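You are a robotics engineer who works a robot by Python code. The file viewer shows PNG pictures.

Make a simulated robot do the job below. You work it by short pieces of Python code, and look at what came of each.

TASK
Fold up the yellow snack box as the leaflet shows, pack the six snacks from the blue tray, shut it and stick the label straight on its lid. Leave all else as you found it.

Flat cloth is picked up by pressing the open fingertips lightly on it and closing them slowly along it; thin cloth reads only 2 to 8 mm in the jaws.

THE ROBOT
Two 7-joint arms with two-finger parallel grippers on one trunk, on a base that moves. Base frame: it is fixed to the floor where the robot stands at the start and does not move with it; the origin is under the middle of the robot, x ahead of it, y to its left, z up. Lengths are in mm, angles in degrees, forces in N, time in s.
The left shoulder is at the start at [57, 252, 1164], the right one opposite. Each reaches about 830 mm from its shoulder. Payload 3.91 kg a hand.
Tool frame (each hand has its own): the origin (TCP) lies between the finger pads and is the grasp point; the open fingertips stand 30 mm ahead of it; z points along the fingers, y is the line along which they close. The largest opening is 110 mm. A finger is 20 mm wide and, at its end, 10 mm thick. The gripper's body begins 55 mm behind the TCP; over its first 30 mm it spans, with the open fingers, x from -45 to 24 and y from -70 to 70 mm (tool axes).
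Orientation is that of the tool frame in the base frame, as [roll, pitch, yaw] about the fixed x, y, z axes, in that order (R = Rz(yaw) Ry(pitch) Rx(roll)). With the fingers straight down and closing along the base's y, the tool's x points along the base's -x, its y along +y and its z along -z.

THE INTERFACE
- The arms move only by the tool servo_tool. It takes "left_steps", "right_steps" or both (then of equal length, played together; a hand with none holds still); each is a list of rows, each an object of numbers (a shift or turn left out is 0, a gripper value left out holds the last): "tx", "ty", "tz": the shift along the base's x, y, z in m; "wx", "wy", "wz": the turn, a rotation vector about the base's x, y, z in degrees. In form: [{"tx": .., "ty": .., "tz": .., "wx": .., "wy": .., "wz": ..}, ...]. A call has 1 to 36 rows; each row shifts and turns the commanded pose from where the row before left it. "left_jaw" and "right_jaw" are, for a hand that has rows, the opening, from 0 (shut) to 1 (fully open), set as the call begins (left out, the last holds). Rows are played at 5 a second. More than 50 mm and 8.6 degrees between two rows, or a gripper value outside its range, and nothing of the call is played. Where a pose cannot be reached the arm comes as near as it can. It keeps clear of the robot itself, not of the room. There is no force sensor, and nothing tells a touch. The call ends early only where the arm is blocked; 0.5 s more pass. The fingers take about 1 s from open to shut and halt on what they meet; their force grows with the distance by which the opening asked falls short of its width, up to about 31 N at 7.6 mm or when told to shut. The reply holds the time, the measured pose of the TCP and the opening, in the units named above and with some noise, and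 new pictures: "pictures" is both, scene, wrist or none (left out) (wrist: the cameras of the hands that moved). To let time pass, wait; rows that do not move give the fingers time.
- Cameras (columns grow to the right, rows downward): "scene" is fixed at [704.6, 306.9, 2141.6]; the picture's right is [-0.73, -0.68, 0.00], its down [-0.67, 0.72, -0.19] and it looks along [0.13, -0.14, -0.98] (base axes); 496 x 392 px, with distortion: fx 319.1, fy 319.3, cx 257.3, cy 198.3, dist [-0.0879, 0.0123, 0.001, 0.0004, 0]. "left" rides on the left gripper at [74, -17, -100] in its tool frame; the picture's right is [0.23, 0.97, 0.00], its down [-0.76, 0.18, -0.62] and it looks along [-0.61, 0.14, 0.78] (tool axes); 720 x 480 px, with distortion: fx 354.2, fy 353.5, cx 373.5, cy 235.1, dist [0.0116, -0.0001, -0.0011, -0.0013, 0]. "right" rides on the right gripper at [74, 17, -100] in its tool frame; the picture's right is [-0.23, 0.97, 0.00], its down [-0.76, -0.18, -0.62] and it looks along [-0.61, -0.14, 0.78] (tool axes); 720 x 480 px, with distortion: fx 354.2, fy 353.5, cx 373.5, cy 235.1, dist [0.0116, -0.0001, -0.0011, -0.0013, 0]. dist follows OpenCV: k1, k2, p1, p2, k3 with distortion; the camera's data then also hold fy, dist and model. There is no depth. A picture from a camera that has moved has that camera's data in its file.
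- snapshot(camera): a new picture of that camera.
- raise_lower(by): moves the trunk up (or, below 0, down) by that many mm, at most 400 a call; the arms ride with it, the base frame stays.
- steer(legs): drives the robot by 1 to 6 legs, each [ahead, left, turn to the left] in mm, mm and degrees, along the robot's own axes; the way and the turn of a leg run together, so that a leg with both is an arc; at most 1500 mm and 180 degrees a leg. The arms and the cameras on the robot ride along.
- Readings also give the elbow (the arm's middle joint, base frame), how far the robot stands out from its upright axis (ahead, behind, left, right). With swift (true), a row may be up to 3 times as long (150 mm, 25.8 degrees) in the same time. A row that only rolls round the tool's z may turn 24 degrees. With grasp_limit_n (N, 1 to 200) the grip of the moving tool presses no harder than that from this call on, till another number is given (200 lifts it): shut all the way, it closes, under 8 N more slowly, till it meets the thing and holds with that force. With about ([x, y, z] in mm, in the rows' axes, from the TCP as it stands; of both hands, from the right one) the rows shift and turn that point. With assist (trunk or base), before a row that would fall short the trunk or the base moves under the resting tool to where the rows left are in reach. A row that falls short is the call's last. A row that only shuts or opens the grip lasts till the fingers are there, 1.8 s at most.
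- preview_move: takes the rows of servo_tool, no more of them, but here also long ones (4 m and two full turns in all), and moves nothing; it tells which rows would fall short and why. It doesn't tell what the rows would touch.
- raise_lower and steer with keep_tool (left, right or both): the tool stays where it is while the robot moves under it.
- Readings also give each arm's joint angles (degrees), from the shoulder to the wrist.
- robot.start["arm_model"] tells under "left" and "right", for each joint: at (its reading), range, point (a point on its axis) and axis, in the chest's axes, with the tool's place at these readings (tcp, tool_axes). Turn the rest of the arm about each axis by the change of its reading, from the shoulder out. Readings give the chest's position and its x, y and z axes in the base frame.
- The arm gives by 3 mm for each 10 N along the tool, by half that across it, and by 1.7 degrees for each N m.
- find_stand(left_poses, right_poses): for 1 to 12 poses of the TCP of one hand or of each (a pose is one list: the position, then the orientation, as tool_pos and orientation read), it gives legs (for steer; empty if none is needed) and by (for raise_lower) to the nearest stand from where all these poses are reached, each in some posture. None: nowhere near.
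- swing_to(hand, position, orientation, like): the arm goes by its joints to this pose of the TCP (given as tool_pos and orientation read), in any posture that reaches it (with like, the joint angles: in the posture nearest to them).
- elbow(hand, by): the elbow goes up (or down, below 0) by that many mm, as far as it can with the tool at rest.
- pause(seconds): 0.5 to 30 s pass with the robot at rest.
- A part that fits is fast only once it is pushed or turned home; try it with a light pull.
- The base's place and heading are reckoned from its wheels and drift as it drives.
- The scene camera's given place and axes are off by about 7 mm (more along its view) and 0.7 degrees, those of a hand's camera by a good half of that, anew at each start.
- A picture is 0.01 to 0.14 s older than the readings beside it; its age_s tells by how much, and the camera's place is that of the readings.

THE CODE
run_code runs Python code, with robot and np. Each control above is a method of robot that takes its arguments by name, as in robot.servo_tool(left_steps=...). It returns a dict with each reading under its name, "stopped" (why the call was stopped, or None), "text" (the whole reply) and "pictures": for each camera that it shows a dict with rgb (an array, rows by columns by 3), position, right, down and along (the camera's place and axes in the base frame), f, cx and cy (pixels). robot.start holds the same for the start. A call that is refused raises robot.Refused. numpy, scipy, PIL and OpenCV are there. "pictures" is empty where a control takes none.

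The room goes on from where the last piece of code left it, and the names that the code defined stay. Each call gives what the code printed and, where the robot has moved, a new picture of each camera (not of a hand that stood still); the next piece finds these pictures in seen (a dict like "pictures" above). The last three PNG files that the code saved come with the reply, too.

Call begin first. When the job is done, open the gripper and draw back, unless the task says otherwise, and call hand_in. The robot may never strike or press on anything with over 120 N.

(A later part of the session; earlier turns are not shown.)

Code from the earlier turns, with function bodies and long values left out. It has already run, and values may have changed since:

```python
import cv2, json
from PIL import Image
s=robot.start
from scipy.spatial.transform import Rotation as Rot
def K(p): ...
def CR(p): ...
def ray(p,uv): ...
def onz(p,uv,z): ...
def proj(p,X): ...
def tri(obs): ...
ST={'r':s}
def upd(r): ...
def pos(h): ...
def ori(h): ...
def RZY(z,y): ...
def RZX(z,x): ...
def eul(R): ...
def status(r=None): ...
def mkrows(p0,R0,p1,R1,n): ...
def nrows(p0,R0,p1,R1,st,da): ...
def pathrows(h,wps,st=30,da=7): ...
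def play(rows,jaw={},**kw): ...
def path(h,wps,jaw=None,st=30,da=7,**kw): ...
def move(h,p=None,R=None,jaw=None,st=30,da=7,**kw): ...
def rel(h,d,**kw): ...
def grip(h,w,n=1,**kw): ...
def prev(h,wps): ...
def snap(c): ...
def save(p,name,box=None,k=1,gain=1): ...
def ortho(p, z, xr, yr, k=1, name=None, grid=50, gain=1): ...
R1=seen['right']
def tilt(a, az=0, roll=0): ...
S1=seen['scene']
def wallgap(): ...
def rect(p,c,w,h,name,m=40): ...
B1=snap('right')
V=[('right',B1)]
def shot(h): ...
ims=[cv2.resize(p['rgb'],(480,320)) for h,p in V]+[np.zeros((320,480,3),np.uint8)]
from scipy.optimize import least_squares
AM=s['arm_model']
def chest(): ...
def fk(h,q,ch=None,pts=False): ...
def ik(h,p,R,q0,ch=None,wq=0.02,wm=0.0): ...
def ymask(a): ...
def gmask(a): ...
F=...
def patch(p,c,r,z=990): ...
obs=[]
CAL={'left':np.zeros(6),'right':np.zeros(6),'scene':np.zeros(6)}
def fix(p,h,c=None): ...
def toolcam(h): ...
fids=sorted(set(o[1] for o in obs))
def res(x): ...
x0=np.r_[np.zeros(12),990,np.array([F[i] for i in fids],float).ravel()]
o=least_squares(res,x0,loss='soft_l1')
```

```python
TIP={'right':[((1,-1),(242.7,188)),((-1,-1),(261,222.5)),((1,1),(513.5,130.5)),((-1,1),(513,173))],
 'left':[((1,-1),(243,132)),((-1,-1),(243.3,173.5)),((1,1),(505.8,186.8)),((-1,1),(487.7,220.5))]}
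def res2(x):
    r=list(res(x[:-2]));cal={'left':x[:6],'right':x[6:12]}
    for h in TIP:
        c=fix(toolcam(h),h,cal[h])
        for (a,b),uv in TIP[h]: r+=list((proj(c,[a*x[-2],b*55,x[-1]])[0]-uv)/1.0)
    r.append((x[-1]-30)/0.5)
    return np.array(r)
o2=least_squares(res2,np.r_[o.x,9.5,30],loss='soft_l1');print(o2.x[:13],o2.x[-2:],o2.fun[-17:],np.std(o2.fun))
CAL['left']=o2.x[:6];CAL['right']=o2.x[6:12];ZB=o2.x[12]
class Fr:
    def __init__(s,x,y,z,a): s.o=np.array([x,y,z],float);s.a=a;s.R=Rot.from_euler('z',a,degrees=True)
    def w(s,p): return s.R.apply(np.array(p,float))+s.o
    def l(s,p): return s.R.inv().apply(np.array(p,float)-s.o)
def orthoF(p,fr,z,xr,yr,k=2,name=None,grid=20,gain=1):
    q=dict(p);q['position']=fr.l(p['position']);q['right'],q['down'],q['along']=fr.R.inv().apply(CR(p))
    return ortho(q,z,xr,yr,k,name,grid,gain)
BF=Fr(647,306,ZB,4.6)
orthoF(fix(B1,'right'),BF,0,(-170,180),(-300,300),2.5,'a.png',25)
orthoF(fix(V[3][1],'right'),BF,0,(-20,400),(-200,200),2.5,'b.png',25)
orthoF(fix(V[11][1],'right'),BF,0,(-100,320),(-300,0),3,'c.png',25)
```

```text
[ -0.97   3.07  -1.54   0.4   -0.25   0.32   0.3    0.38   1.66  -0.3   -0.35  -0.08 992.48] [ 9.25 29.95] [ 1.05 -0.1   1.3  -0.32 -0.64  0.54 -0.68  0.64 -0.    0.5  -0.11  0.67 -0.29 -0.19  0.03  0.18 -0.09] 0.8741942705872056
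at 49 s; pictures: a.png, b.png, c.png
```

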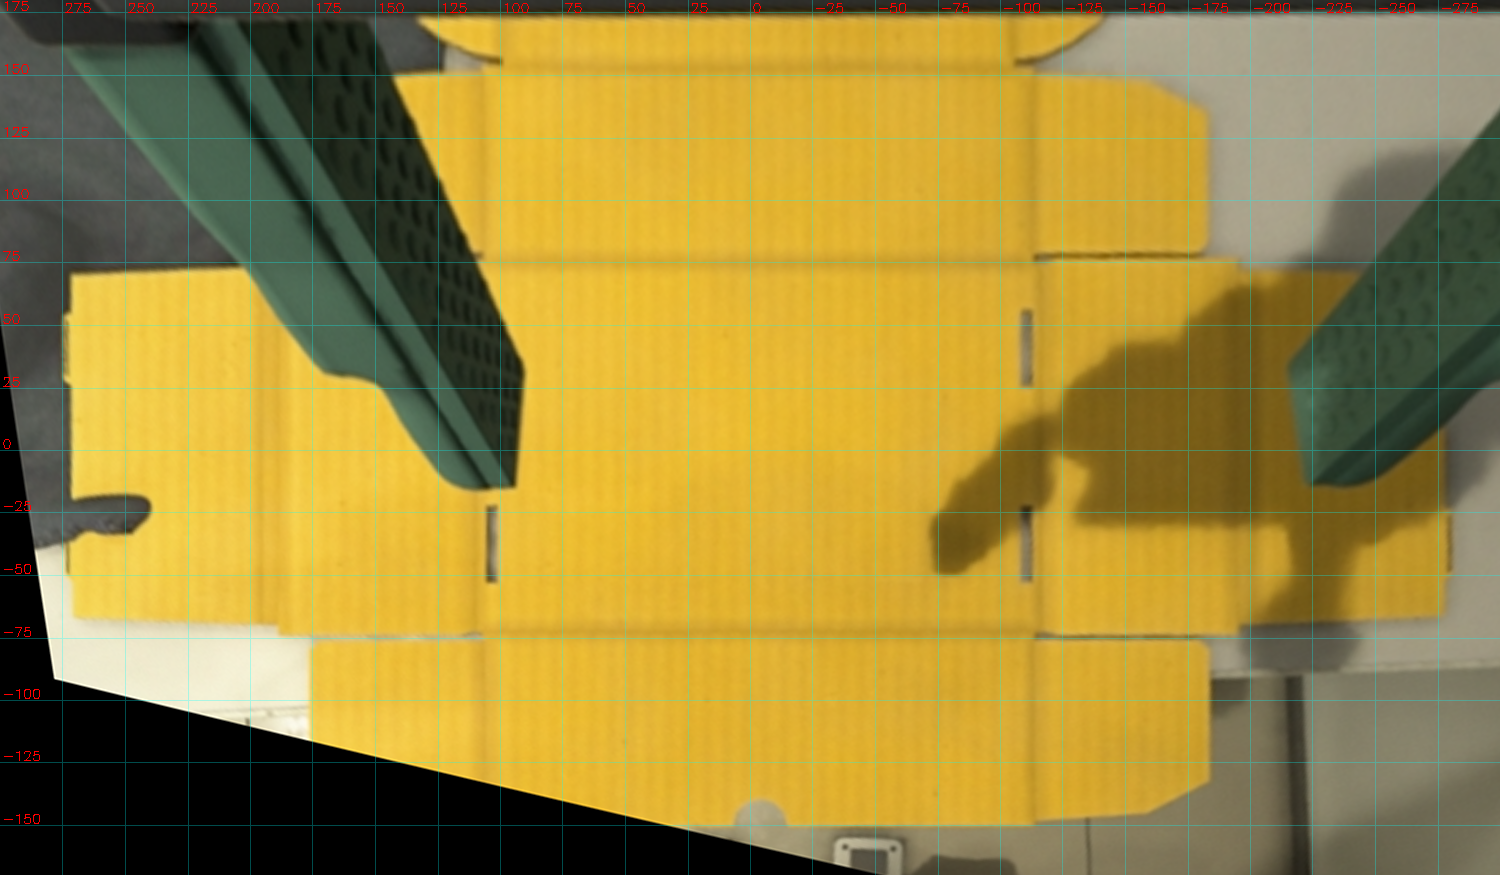

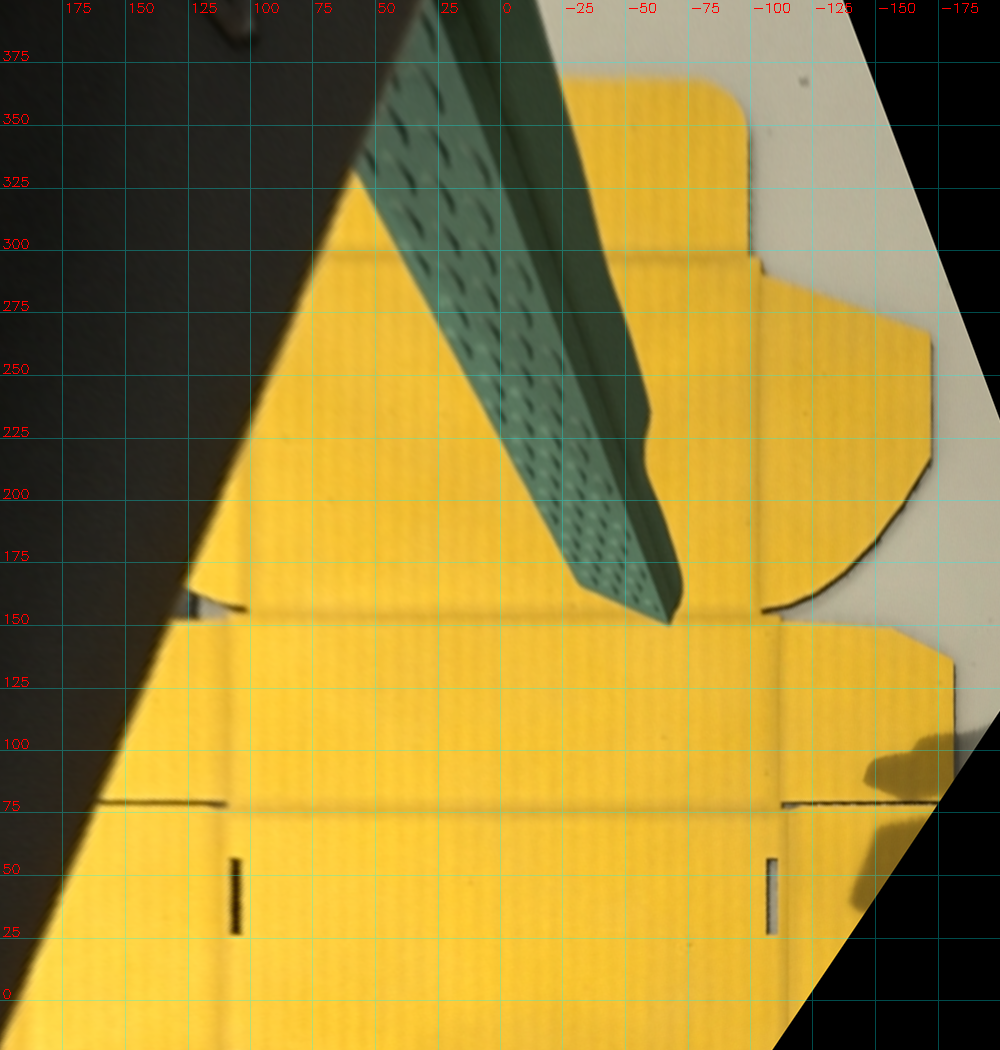

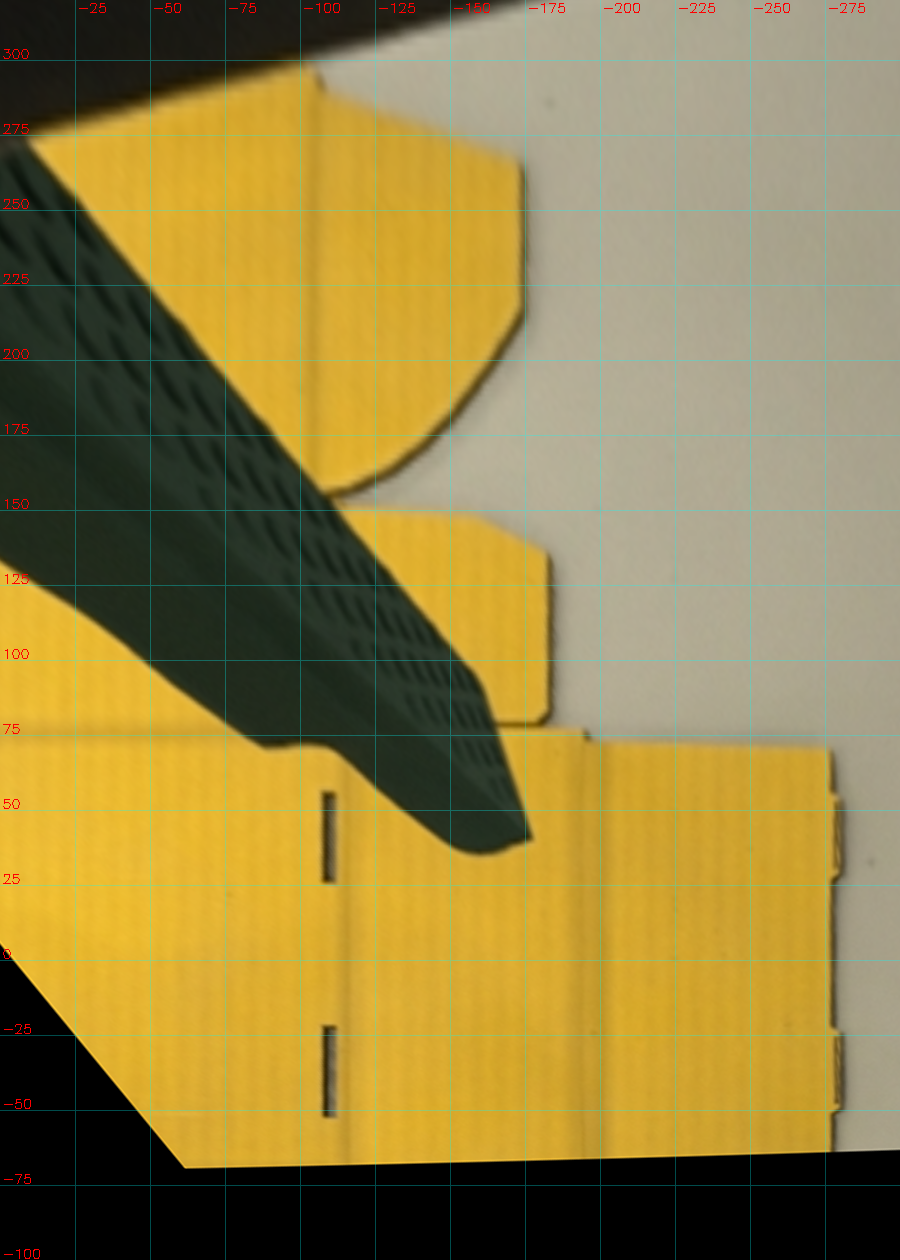

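```python
np.set_printoptions(precision=1)
BF=Fr(*BF.w([1.5,-2.5,0]),4.6)
# blank model
def sym(P): return P+[(x,-y) for x,y in P[::-1]]
def panels(f=0,b=0,l=0,tk=0,ear=(0,0,0,0),so=(0,0),si=(0,0),wg=(0,0)):
    # returns dict of 3D polygons in the box frame; ear=(FL,FR,BL,BR), pairs=(L,R)
    def T(ax,a,o): 
        M=np.eye(4);M[:3,:3]=Rot.from_euler(ax,a,degrees=True).as_matrix();M[:3,3]=o;return M
    def ap(M,P): return np.array([M[:3,:3]@[x,y,0]+M[:3,3] for x,y in P])
    D={};D['base']=ap(np.eye(4),[(-74,-113.5),(74,-113.5),(74,113.5),(-74,113.5)])
    Mf=T('y',f,[-74,0,-1]);D['f']=ap(Mf,[(0,-110.5),(-77,-110.5),(-77,110.5),(0,110.5)])
    Mb=T('y',-b,[74,0,-1]);D['b']=ap(Mb,[(0,-110.5),(78,-110.5),(78,110.5),(0,110.5)])
    Ml=Mb@T('y',-l,[78,0,0]);D['l']=ap(Ml,[(0,-103.5),(143.5,-103.5),(143.5,103.5),(0,103.5)])
    Mt=Ml@T('y',-tk,[143.5,0,0]);D['t']=ap(Mt,[(0,-99),(55,-99),(68,-93),(73,-80),(73,80),(68,93),(55,99),(0,99)])
    for i,(sg,n) in enumerate(((1,'L'),(-1,'R'))):
        E=[(3,0),(3,66),(7,70),(59,70),(72,45),(75,0)]
        D['eF'+n]=ap(Mf@T('x',sg*ear[i],[0,sg*110.5,0]),[(-x,sg*y) for x,y in E])
        D['eB'+n]=ap(Mb@T('x',sg*ear[2+i],[0,sg*110.5,0]),[(x,sg*y) for x,y in E])
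        Mo=T('x',sg*so[i],[0,sg*113.5,-1]);D['o'+n]=ap(Mo,[(-75,0),(-75,sg*78.5),(75,sg*78.5),(75,0)])
        Mi=Mo@T('x',sg*si[i]/2,[0,sg*78.5,0])@T('x',sg*si[i]/2,[0,0,0]);Mi=Mo@T('x',sg*si[i]/2,[0,sg*78.5,0])@T('x',sg*si[i]/2,[0,sg*7,0])
        D['i'+n]=ap(Mi,[(-71,0),(-69,sg*75.5),(69,sg*75.5),(71,0)])
        D['w'+n]=ap(Ml@T('x',sg*wg[i],[0,sg*103.5,0]),[(x,sg*y) for x,y in [(2,0),(6,16),(18,34),(36,50),(63,68),(113,68),(137,0)]])
    return D
def overlay(p,fr,D,name=None,box=None,k=2,gain=1,extra=None):
    im=np.ascontiguousarray(cv2.resize(np.clip(p['rgb']*float(gain),0,255).astype(np.uint8),None,fx=k,fy=k,interpolation=cv2.INTER_CUBIC))
    for n,P in D.items():
        Q=np.vstack([np.linspace(P[i],P[(i+1)%len(P)],8) for i in range(len(P))]);W=fr.w(Q)
        ok=((W-p['position'])@p['along'])/np.linalg.norm(W-p['position'],axis=1)>0.45
        uv=(proj(p,W)+0.5)*k-0.5
        for i in range(len(uv)-1):
            if ok[i] and ok[i+1]: cv2.line(im,tuple(int(v*8) for v in uv[i]),tuple(int(v*8) for v in uv[i+1]),(255,0,255),1,cv2.LINE_AA,3)
    if box: im=im[int(box[1]*k):int(box[3]*k),int(box[0]*k):int(box[2]*k)]
    if name: Image.fromarray(im).save(name)
    return im
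D0=panels()
def edgefit(p,D,fr):
    m=ymask(p['rgb'])>0.5
    cs,_=cv2.findContours(cv2.resize(ymask(p['rgb']),None,fx=4,fy=4,interpolation=cv2.INTER_CUBIC).__gt__(0.5).astype(np.uint8),cv2.RETR_EXTERNAL,cv2.CHAIN_APPROX_NONE)
    c=max(cs,key=len)[::6,0,:];return (c+0.5)/4-0.5
from scipy.spatial import cKDTree
def outline(D):
    return np.vstack([np.linspace(P[i],P[(i+1)%len(P)],int(np.linalg.norm(P[i]-P[(i+1)%len(P)])*2)+2) for P in D.values() for i in range(len(P))])
C=edgefit(S1,D0,BF);tree=cKDTree(outline(D0)[:,:2])
def rs(c):
    X=BF.l(onz(fix(S1,'scene',c),C,ZB));return np.r_[tree.query(X[:,:2])[0]/2,c[:3]/7,c[3:]/0.7]
best=min((least_squares(rs,np.r_[0,0,0,a,b,0],loss='soft_l1') for a in(-.8,0,.8) for b in(-.8,0,.8)),key=lambda o:o.cost)
CAL['scene']=best.x;print(best.x,np.median(best.fun)*2)
overlay(fix(S1,'scene'),BF,D0,'a.png',(160,160,350,350),5)
q,e,a=ik('left',np.array([620,540,1200.]),tilt(0,5),[110,30,85,100,70,-95,105]);print(q,e,a)
upd(robot.swing_to(hand='left',position=[620,540,1200],orientation=eul(tilt(0,5)),like=[float(v) for v in q]));status()
```

```text
[24.6 28.1 -4.   0.2 -1.3  0. ] 1.1108979212127807
[  94.5   45.5  -63.4  108.7   96.6 -114.    63.1] 0.007522560171109687 0.003977246197174776
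left [620.8, 539.2, 1200.4] [179.8, 0.1, -175.0] w 110.2 q [99.6, 46.8, -68.7, 109.0, 98.8, -111.0, 62.8] el [442.5, 768.6, 1274.9]
right [622.3, -20.0, 1201.7] [-180.0, 10.3, -159.9] w 110.2 q [102.1, 71.4, -68.7, 126.1, -80.4, 101.9, -138.2] el [436.4, -274.7, 1278.9]
stopped None base [240.6, 264.0, 6.1] chest [227.0, 265.4, 1260.1] t 54.8
at 55 s; pictures: scene, left, a.png
```

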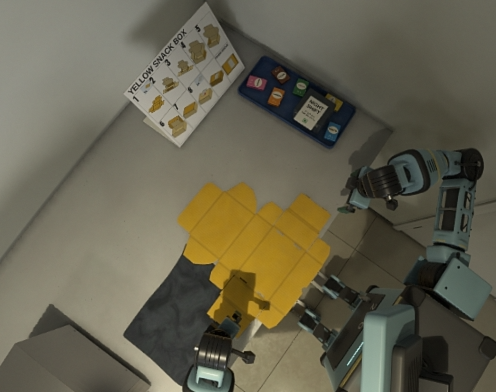

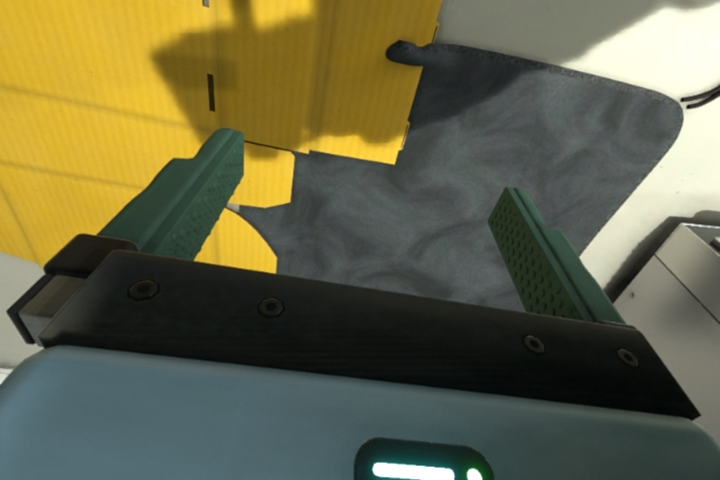

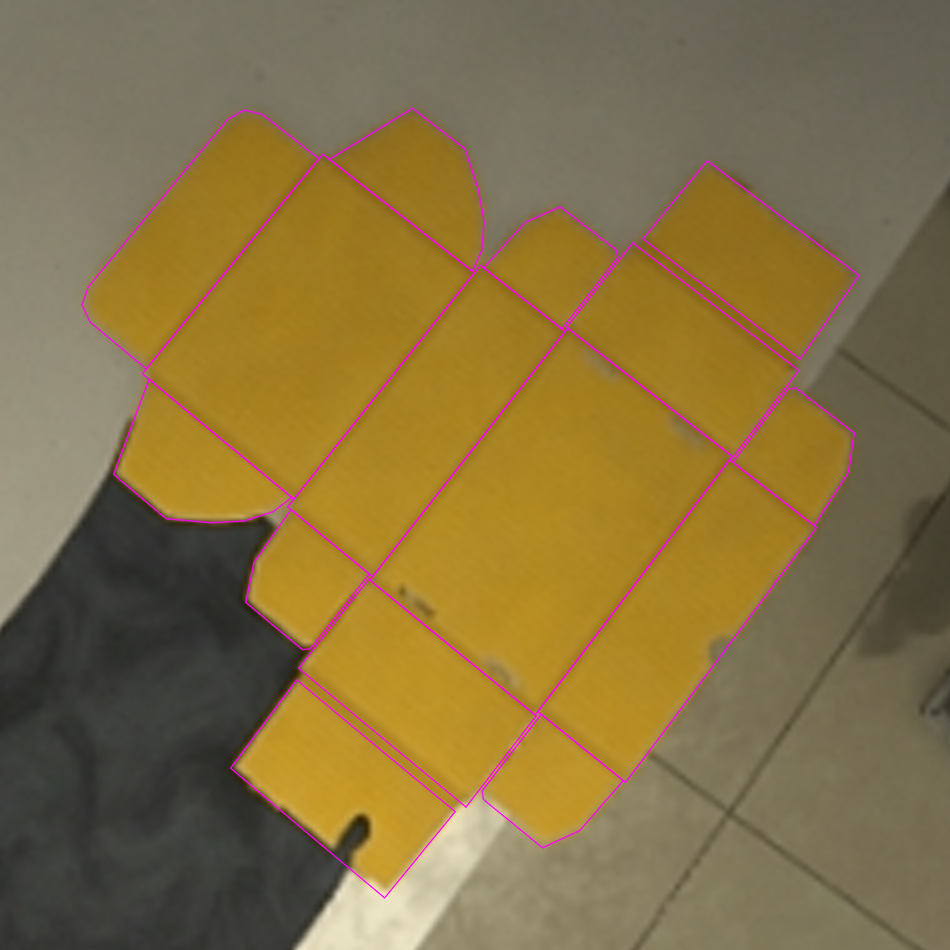

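```python
cp=[((69,-274.5),(707,161)),((-69,-274.5),(857,275)),((69,274.5),(233,766)),((-69,274.5),(380,888)),((265,-171.5),(412,110)),((265,171.5),(116,474)),((74,-112),(567,327)),((-74,-112),(733,458)),((74,112),(371,577)),((-74,112),(538,712)),((-151,110.5),(625,779)),((-151,-110.5),(815,526)),((295.5,-101),(325,157)),((295.5,101),(145,373))]
def rs(c):
    p=fix(S1,'scene',c);X=BF.w([(a,b,0) for (a,b),_ in cp]);uv=np.array([u for _,u in cp])/5+160-0.4
    return np.r_[(proj(p,X)-uv).ravel()/0.5,c[:3]/7,c[3:]/0.7]
o=least_squares(rs,np.zeros(6));CAL['scene']=o.x;print(o.x,o.fun)
def cam(h): return fix(shot(h),h)
def TB(a,az=0,roll=0,fr=None): return (fr or BF).R*tilt(a,az,roll)
def tipp(P,R,off=(0,0,30),fr=None):
    # TCP position that puts tool point off at box point P
    return (fr or BF).w(P)-R.apply(np.array(off,float))
def chk(h,wps,q=None,dx=0,dy=0,dz=0):
    q=q if q is not None else ST['r'][h+'_joint angles'];c,C=chest();ch=(c+BF.R.apply([dx,dy,dz]),C)
    for p,R in wps:
        q,e,a=ik(h,np.array(p,float),R,q,ch,wq=0.03,wm=6);P=fk(h,q,ch,True)[2]
        print(h[0],q.round(),'err %.1f %.1f'%(e,a),'elbow',P[3].round(),'wrist',P[5].round())
    return q
for dx in(0,-80):
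    R=TB(25,-60);chk('left',[(tipp((30,30,0),R),R)],dx=dx)
    R=TB(55,35);chk('right',[(tipp((-135,-40,-20),R),R)],dx=dx)
    R=TB(45,35);chk('right',[(tipp((-30,-40,40),R),R)],dx=dx)
```

```text
[ 2.8  4.  -7.6 -1.  -0.3 -0.2] [ 0.2  0.2  0.2  0.7 -0.  -0.3  2.5  2.   0.6 -1.  -0.5 -0.3  0.   1.2 -1.3 -0.1  0.7 -0.  -0.5 -0.6 -0.1 -0.2 -0.4  0.3 -1.4 -0.6  0.2 -1.2  0.4  0.6 -1.1
 -1.4 -0.4 -0.3]
l [ 83.  31. -83. 109.  70. -69.  17.] err 0.0 0.0 elbow [ 495.  693. 1183.] wrist [ 623.  412. 1192.]
r [  -1.   24.  -33.  143. -163.   66. -171.] err 44.8 9.8 elbow [ 267. -108.  947.] wrist [ 442.  109. 1081.]
r [  84.   39.  -92.  139. -147.   75. -108.] err 0.3 0.0 elbow [ 560. -141. 1190.] wrist [ 503.  162. 1188.]
l [ 83.  25. -81.  89.  76. -68.   2.] err 0.0 0.0 elbow [ 433.  655. 1183.] wrist [ 623.  412. 1192.]
r [   8.   20.  -31.  140. -163.   73. -171.] err 16.2 5.4 elbow [233. -87. 940.] wrist [ 401.  113. 1104.]
r [  86.   39.  -90.  125. -141.   64. -118.] err 0.1 0.0 elbow [ 484. -146. 1201.] wrist [ 502.  162. 1188.]
at 55 s; pictures: none, as the robot has not moved
```

```python
for dx in(-130,-180):
    R=TB(25,-60);chk('left',[(tipp((30,30,0),R),R)],dx=dx)
    for az in(0,20):
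        R=TB(55,az);R2_=TB(45,az);chk('right',[(tipp((-135,-40,30),R),R),(tipp((-135,-40,-20),R),R),(tipp((-30,-40,40),R2_),R2_)],dx=dx)
    print()
```

```text
l [ 84.  19. -79.  75.  79. -68.  -8.] err 0.0 0.0 elbow [ 396.  621. 1185.] wrist [ 623.  412. 1192.]
r [ 109.    9. -122.  131. -145.   95.  -47.] err 0.2 0.0 elbow [ 474.   12. 1308.] wrist [ 338.  239. 1149.]
r [ 106.    5. -130.  127. -150.   93.  -41.] err 0.2 0.0 elbow [ 476.   35. 1286.] wrist [ 338.  239. 1099.]
r [ 107.   19. -113.  112. -135.   77.  -73.] err 0.0 0.0 elbow [ 472.  -39. 1299.] wrist [ 467.  249. 1188.]
r [ 102.   27. -118.  137. -163.   82.  -71.] err 0.4 0.1 elbow [ 465.  -86. 1264.] wrist [ 354.  178. 1149.]
r [ 121.   -1. -146.  132. -163.   73.  -32.] err 4.6 1.6 elbow [ 456.   60. 1365.] wrist [ 352.  186. 1103.]
r [ 103.   29. -109.  115. -140.   63.  -94.] err 0.1 0.0 elbow [ 460.  -99. 1276.] wrist [ 481.  197. 1188.]

l [ 85.  11. -77.  56.  82. -68. -20.] err 0.1 0.0 elbow [ 360.  574. 1191.] wrist [ 623.  412. 1192.]
r [ 105.   15. -118.  124. -149.   90.  -58.] err 0.1 0.0 elbow [ 426.  -24. 1285.] wrist [ 338.  239. 1149.]
r [ 103.   11. -125.  120. -153.   88.  -52.] err 0.1 0.0 elbow [ 428.   -3. 1269.] wrist [ 338.  239. 1099.]
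r [ 104.   18. -110.  101. -135.   72.  -81.] err 0.0 0.0 elbow [ 424.  -41. 1285.] wrist [ 467.  249. 1188.]
r [  89.   33. -103.  129. -163.   76.  -89.] err 0.2 0.1 elbow [ 399. -122. 1204.] wrist [ 354.  178. 1149.]
r [ 116.   10. -140.  124. -163.   66.  -47.] err 5.4 2.1 elbow [ 417.   -3. 1341.] wrist [ 354.  187. 1106.]
r [ 102.   28. -107.  105. -136.   57. -102.] err 0.0 0.0 elbow [ 414.  -93. 1270.] wrist [ 481.  197. 1188.]
at 55 s; pictures: none, as the robot has not moved
```

```python
CMD={}
def sync(h): CMD[h]=(pos(h),ori(h))
def pathrows(h,wps,st=30,da=7,c=False):
    p,R=CMD[h] if c else (pos(h),ori(h));rows=[]
    for p1,R1 in wps:
        p1=p if p1 is None else np.array(p1,float);R1=R if R1 is None else R1
        rows+=mkrows(p,R,p1,R1,nrows(p,R,p1,R1,st,da));p,R=p1,R1
    CMD[h]=(p,R)
    return rows
def path(h,wps,jaw=None,st=30,da=7,c=False,**kw):
    r=play({h:pathrows(h,wps,st,da,c)},{h:jaw},**kw)
    if r['stopped']: sync(h)
    if 'short' in r['text']: print('SHORT:',[l for l in r['text'].split('\n') if 'short' in l]);sync(h)
    return r
def move(h,p=None,R=None,jaw=None,st=30,da=7,c=False,**kw):
    r=path(h,[(p,R)],jaw,st,da,c,**kw)
    if p is not None and np.linalg.norm(pos(h)-p)>4: print(h,'off by',pos(h)-p)
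    return r
def rel(h,d,c=True,**kw): return move(h,(CMD[h][0] if c else pos(h))+np.array(d,float),None,c=c,**kw)
def wait(t=0.5): return upd(robot.pause(seconds=t))
upd(robot.steer(legs=[[-130,0,0]]));status()
R=TB(20,-70)
move('left',tipp((20,20,130),R),R);wait();status()
p=cam('left');overlay(p,BF,D0,'a.png')
orthoF(p,BF,0,(-170,170),(-200,200),3,'b.png',25)
```

```text
left [495.5, 525.3, 1200.2] [179.8, 0.1, -175.0] w 110.2 q [99.5, 46.9, -68.6, 109.1, 98.8, -111.0, 62.8] el [315.9, 754.5, 1274.3]
right [493.9, -33.4, 1200.6] [-180.0, 10.2, -159.9] w 110.2 q [102.1, 71.4, -68.8, 126.0, -80.4, 101.9, -138.2] el [311.6, -289.2, 1280.0]
stopped None base [112.0, 250.4, 6.0] chest [101.9, 250.4, 1261.9] t 56.7
left [661.8, 335.0, 1149.2] [179.9, 19.9, 114.2] w 110.2 q [96.2, 15.7, -74.3, 71.4, 89.3, -84.9, -16.5] el [412.4, 598.6, 1255.8]
right [494.5, -33.0, 1201.3] [-180.0, 10.2, -159.9] w 110.2 q [102.0, 71.4, -68.8, 126.0, -80.5, 101.9, -138.2] el [310.6, -289.7, 1278.5]
stopped None base [111.8, 250.4, 6.0] chest [101.4, 251.6, 1259.6] t 59.8
at 60 s; pictures: scene, right, left, a.png, b.png
```

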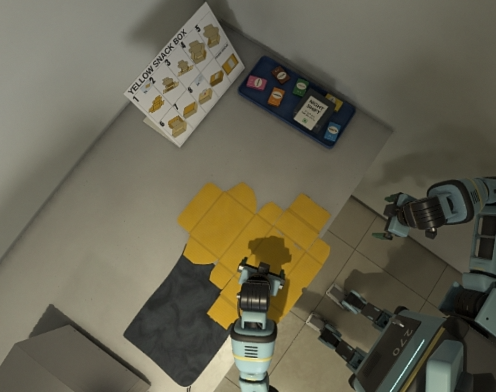

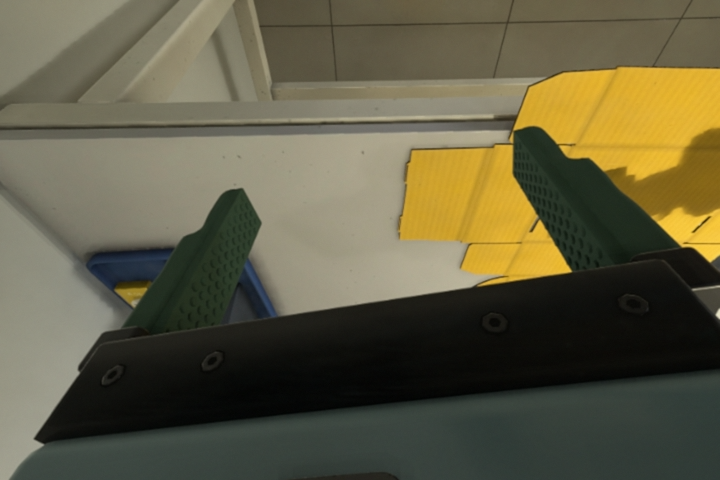

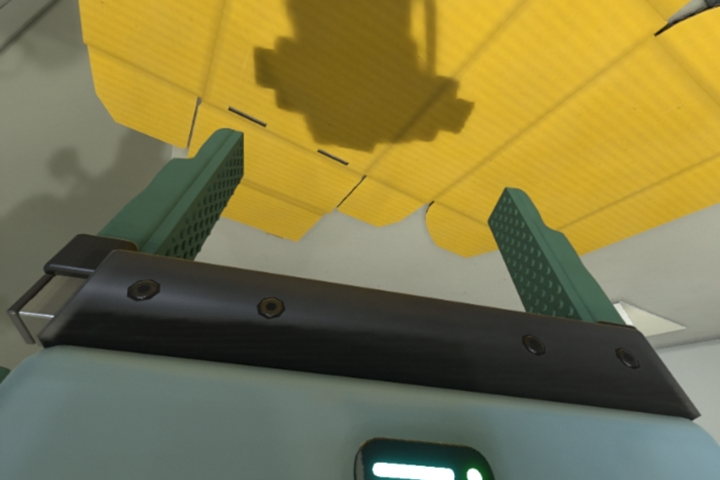

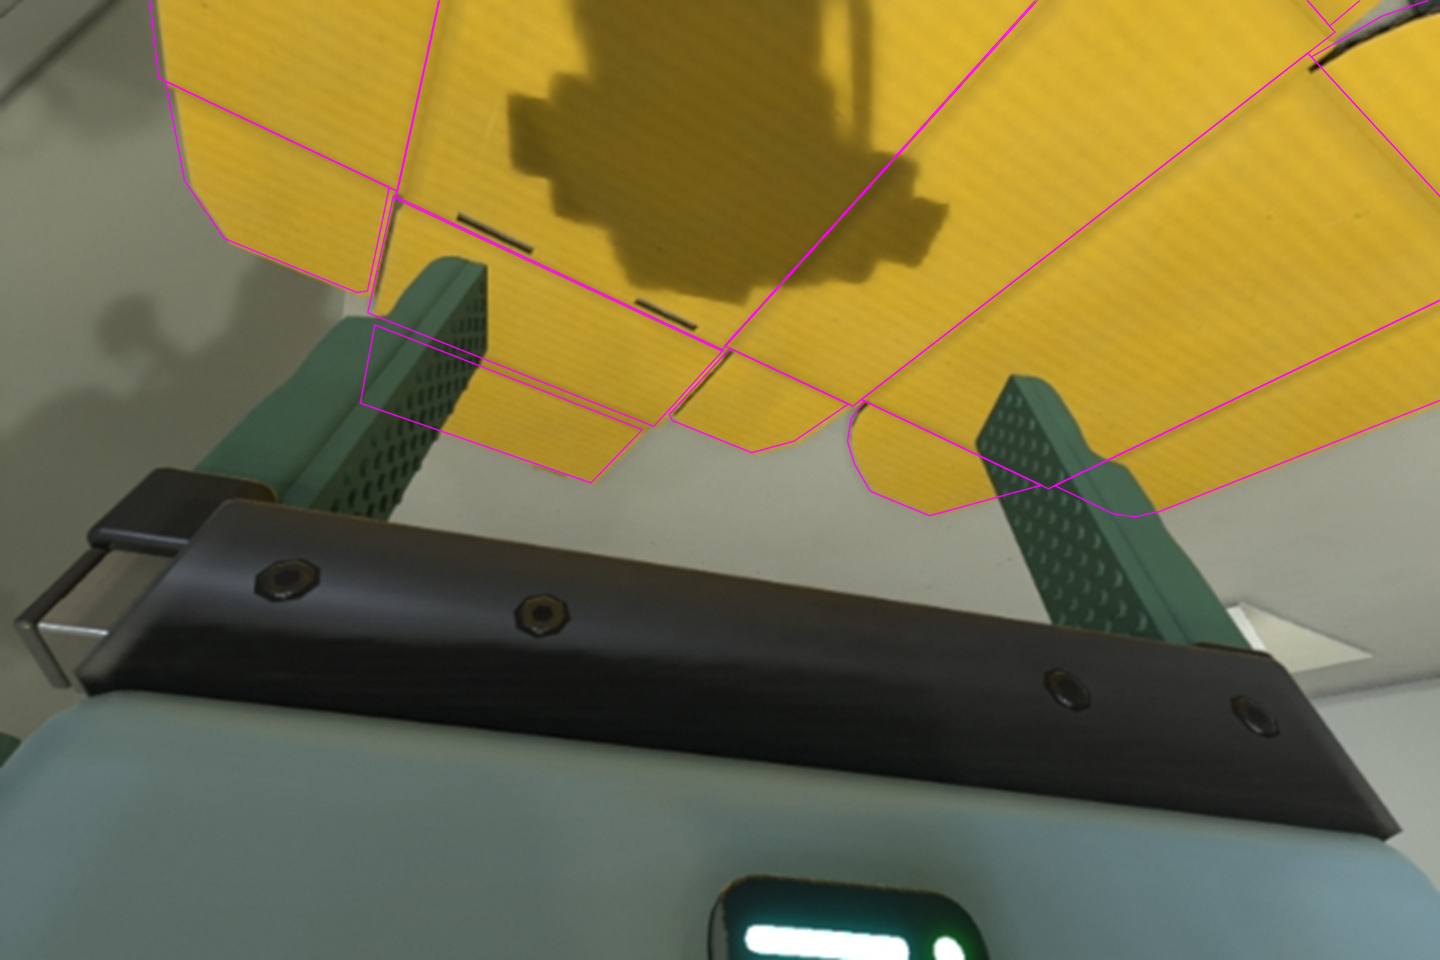

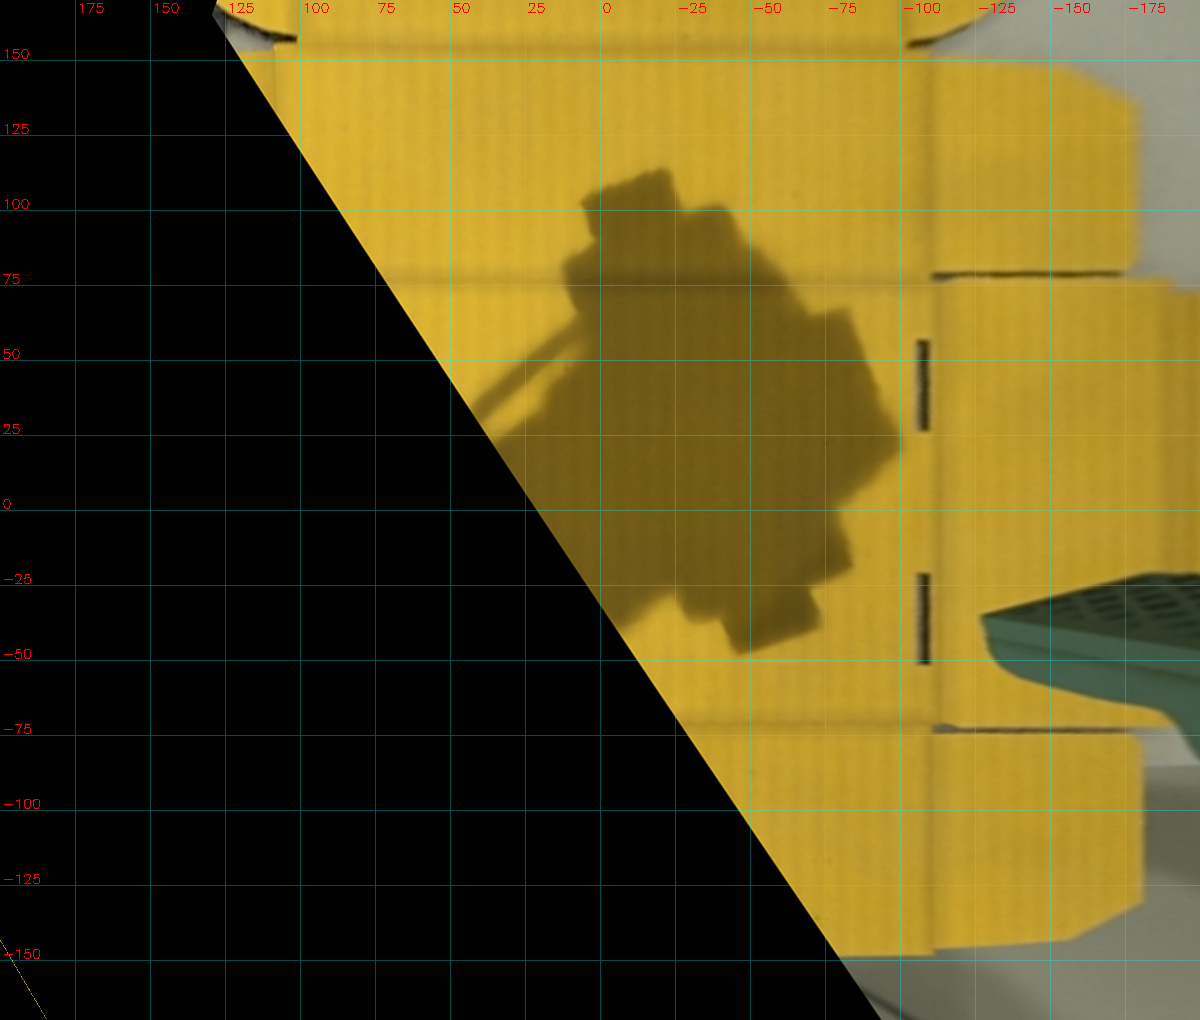

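```python
BF=Fr(*BF.w([2,0,0]),4.6)
R=TB(20,-70);LO=(9.3,0,30)
move('left',tipp((30,35,10),R,LO),R,jaw=30);wait();sync('left')
def tipz(h,off=LO,fr=None): return (fr or BF).l(pos(h)+ori(h).apply(off))
print(tipz('left'))
for z in(6,4,2,0,-1.5,-3):
    move('left',tipp((30,35,z),R,LO),R,c=True);print(z,tipz('left'),ST['r']['left_orientation'],ST['r']['stopped'])
```

```text
[26.8 36.3  8.8]
6 [29.9 34.6  7.3] [-180.0, 20.3, 114.4] None
4 [31.6 34.2  5.5] [-180.0, 20.4, 114.4] None
2 [32.2 34.5  4.7] [-180.0, 20.4, 114.4] None
0 [32.7 35.2  1.8] [-180.0, 20.4, 114.4] None
-1.5 [32.6 35.1  1.6] [179.9, 20.4, 114.4] None
left off by [ 1.5 -0.9  4.7]
-3 [31.6 33.8  1.8] [179.9, 20.4, 114.4] None
at 65 s; pictures: scene, left
```

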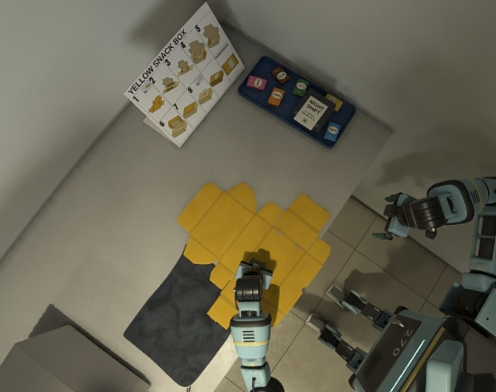

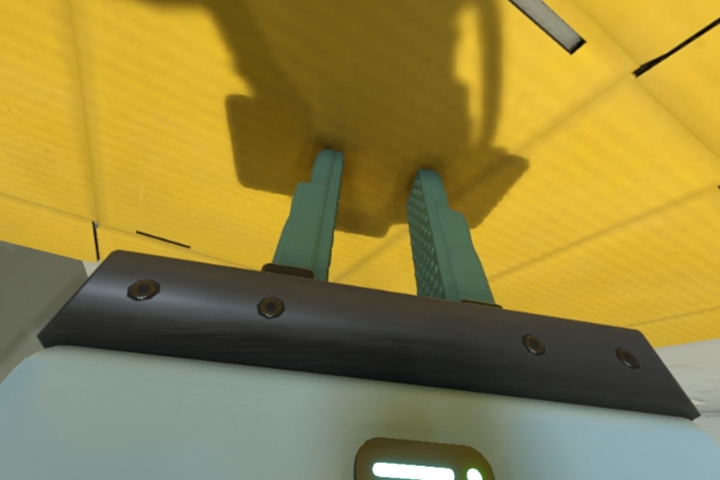

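```python
R=TB(55,0);UP=(-9.3,0,30)
path('right',[(tipp((-175,-120,130),TB(40,0),UP),TB(40,0)),(tipp((-185,-40,40),R,UP),R)],jaw=0);status();print(wallgap())
move('right',tipp((-180,-40,-20),R,UP),R);status()
move('right',tipp((-133,-40,-20),R,UP),R,st=15);status()
```

```text
SHORT: ['right hand out of reach, approached as far as the arm can: row 6 (row 6: joint 4 at its end (1 is at the shoulder); short by 17.0 mm and 3.0 degrees)']
left [678.7, 341.6, 1025.2] [179.9, 20.4, 114.4] w 30.3 q [84.7, 14.8, -76.8, 66.1, 82.4, -74.8, -23.0] el [409.0, 591.3, 1192.0]
right [472.3, 102.1, 1161.1] [-178.9, 29.9, -169.7] w 0.0 q [99.3, 51.0, -75.1, 143.7, -106.3, 98.5, -94.6] el [401.8, -212.2, 1275.4]
stopped None base [111.8, 250.4, 6.0] chest [100.0, 250.8, 1260.5] t 66.5
199
SHORT: ['right hand out of reach, approached as far as the arm can: row 1 (row 1: joint 4 at its end (1 is at the shoulder); short by 24.0 mm and 3.0 degrees)']
right off by [  28.7 -140.8  175.3]
left [678.7, 341.7, 1025.2] [179.9, 20.4, 114.4] w 30.3 q [84.7, 14.7, -76.8, 66.2, 82.4, -74.8, -23.0] el [409.0, 591.3, 1192.0]
right [473.4, 106.3, 1157.4] [-178.9, 29.8, -169.7] w 0.0 q [98.8, 50.5, -75.5, 143.6, -107.1, 98.4, -94.3] el [402.9, -211.3, 1268.3]
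stopped None base [111.8, 250.4, 6.0] chest [100.1, 251.1, 1260.5] t 67.1
SHORT: ['right hand out of reach, approached as far as the arm can: row 1 (row 1: joint 4 at its end (1 is at the shoulder); short by 7.0 mm and 1.0 degrees)']
right off by [ -17.2 -138.6  170.8]
left [678.7, 341.8, 1025.2] [179.9, 20.4, 114.4] w 30.3 q [84.7, 14.8, -76.8, 66.2, 82.4, -74.8, -23.0] el [409.0, 591.3, 1192.0]
right [474.3, 112.3, 1152.9] [-179.1, 30.8, -170.1] w 0.0 q [98.2, 49.5, -76.4, 143.6, -109.5, 98.4, -93.1] el [409.8, -204.7, 1265.6]
stopped None base [111.8, 250.4, 6.0] chest [100.0, 251.0, 1260.5] t 67.8
at 68 s; pictures: scene, right
```

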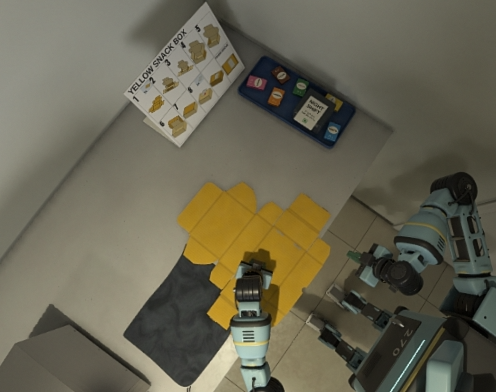

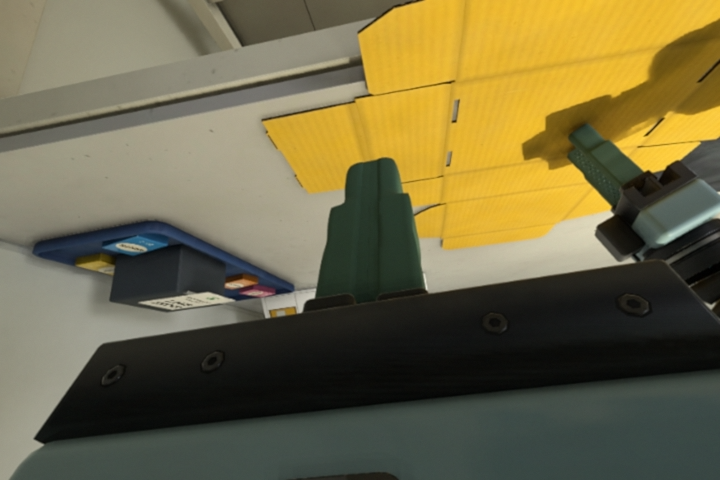

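```python
class Halt(Exception): pass
def path(h,wps,jaw=None,st=30,da=7,c=False,pre=True,soft=False,**kw):
    old=CMD.get(h);rows=pathrows(h,wps,st,da,c)
    if pre and len(rows)<=36:
        t=robot.preview_move(**{h+'_steps':rows})['text']
        if 'every row' not in t:
            CMD[h]=old;raise Halt('preview: '+t)
    r=play({h:rows},{h:jaw},**kw)
    if r['stopped'] or 'short' in r['text']:
        sync(h);status()
        m=str(r['stopped'])+str([l for l in r['text'].split('\n') if 'short' in l])
        if soft: print(m)
        else: raise Halt(m)
    return r
R=TB(55,0)
W=[(tipp((-130,-40,110),TB(35,0),UP),TB(35,0)),(tipp((-165,-30,40),TB(45,0),UP),TB(45,0)),(tipp((-168,-30,-20),R,UP),R),(tipp((-133,-30,-20),R,UP),R)]
chk('right',W);prev('right',W)
```

```text
r [ 117.   19. -104.  126. -113.   85.  -69.] err 0.1 0.0 elbow [ 461.  -47. 1359.] wrist [ 391.  243. 1277.]
r [ 115.    6. -119.  132. -131.   89.  -45.] err 0.2 0.0 elbow [ 469.   26. 1342.] wrist [ 327.  248. 1182.]
r [ 106.   -3. -131.  128. -146.   98.  -33.] err 0.2 0.0 elbow [ 471.   76. 1285.] wrist [ 301.  246. 1091.]
r [ 105.    2. -130.  124. -149.   93.  -40.] err 0.1 0.0 elbow [ 476.   50. 1281.] wrist [ 336.  249. 1091.]
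every row is in reach
at 68 s; pictures: scene
```

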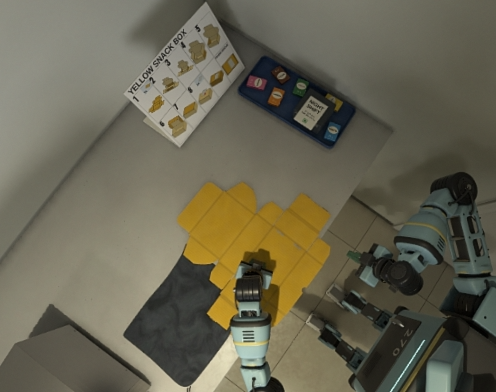

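```python
path('right',W[:2]);print(tipz('right',UP));path('right',W[2:3],st=20);print(tipz('right',UP));path('right',W[3:],st=15);print(tipz('right',UP));status()
```

```text
[-162.5  -33.    37.8]
[-170.3  -29.5  -17.6]
[-129.4  -30.1  -21.5]
left [678.5, 341.5, 1025.2] [180.0, 20.4, 114.4] w 30.3 q [84.8, 14.8, -76.8, 66.4, 82.4, -74.9, -22.9] el [409.6, 592.0, 1189.6]
right [494.4, 261.1, 980.8] [180.0, 54.6, -175.5] w 0.0 q [102.2, 4.2, -127.3, 124.0, -150.7, 94.7, -43.6] el [479.4, 34.5, 1263.1]
stopped None base [111.8, 250.4, 6.0] chest [100.2, 250.4, 1259.5] t 72.7
at 73 s; pictures: scene, right
```

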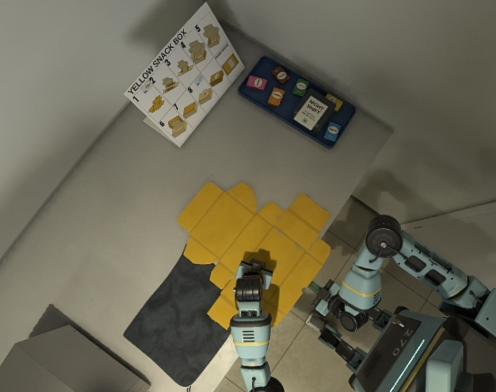

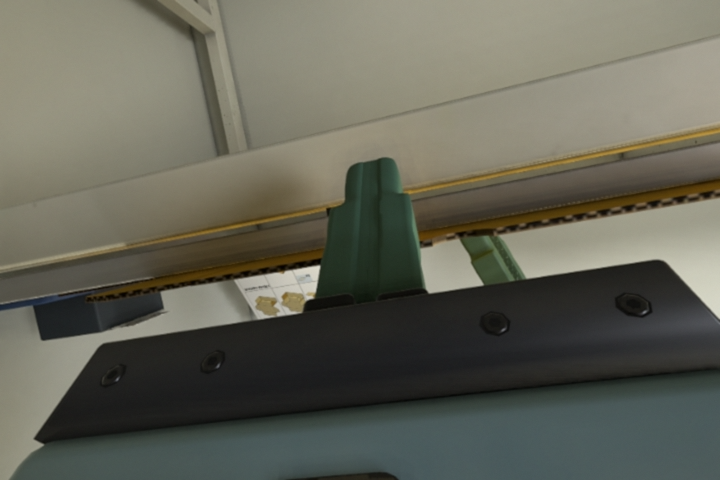

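```python
def arcF(phi,r=58,y=-30): return (-74-r*np.cos(np.radians(phi)),y,-1+r*np.sin(np.radians(phi)))
sync('right')
path('right',[(tipp(arcF(a),R,UP),R) for a in range(-10,91,10)],c=True);wait();print(tipz('right',UP))
pl=cam('left');ps=fix(snap('scene'),'scene');overlay(ps,BF,panels(f=90),'a.png',(160,160,350,350),5)
path('right',[(tipp(arcF(a,62),R,UP),R) for a in range(80,19,-10)],c=True);wait()
pl=cam('left');ps=fix(snap('scene'),'scene');overlay(ps,BF,panels(f=60),'b.png',(160,160,350,350),5);overlay(pl,BF,panels(f=60),'c.png')
```

```text
[-77.5 -30.2  56.6]
at 79 s; pictures: scene, right, a.png, b.png, c.png
```

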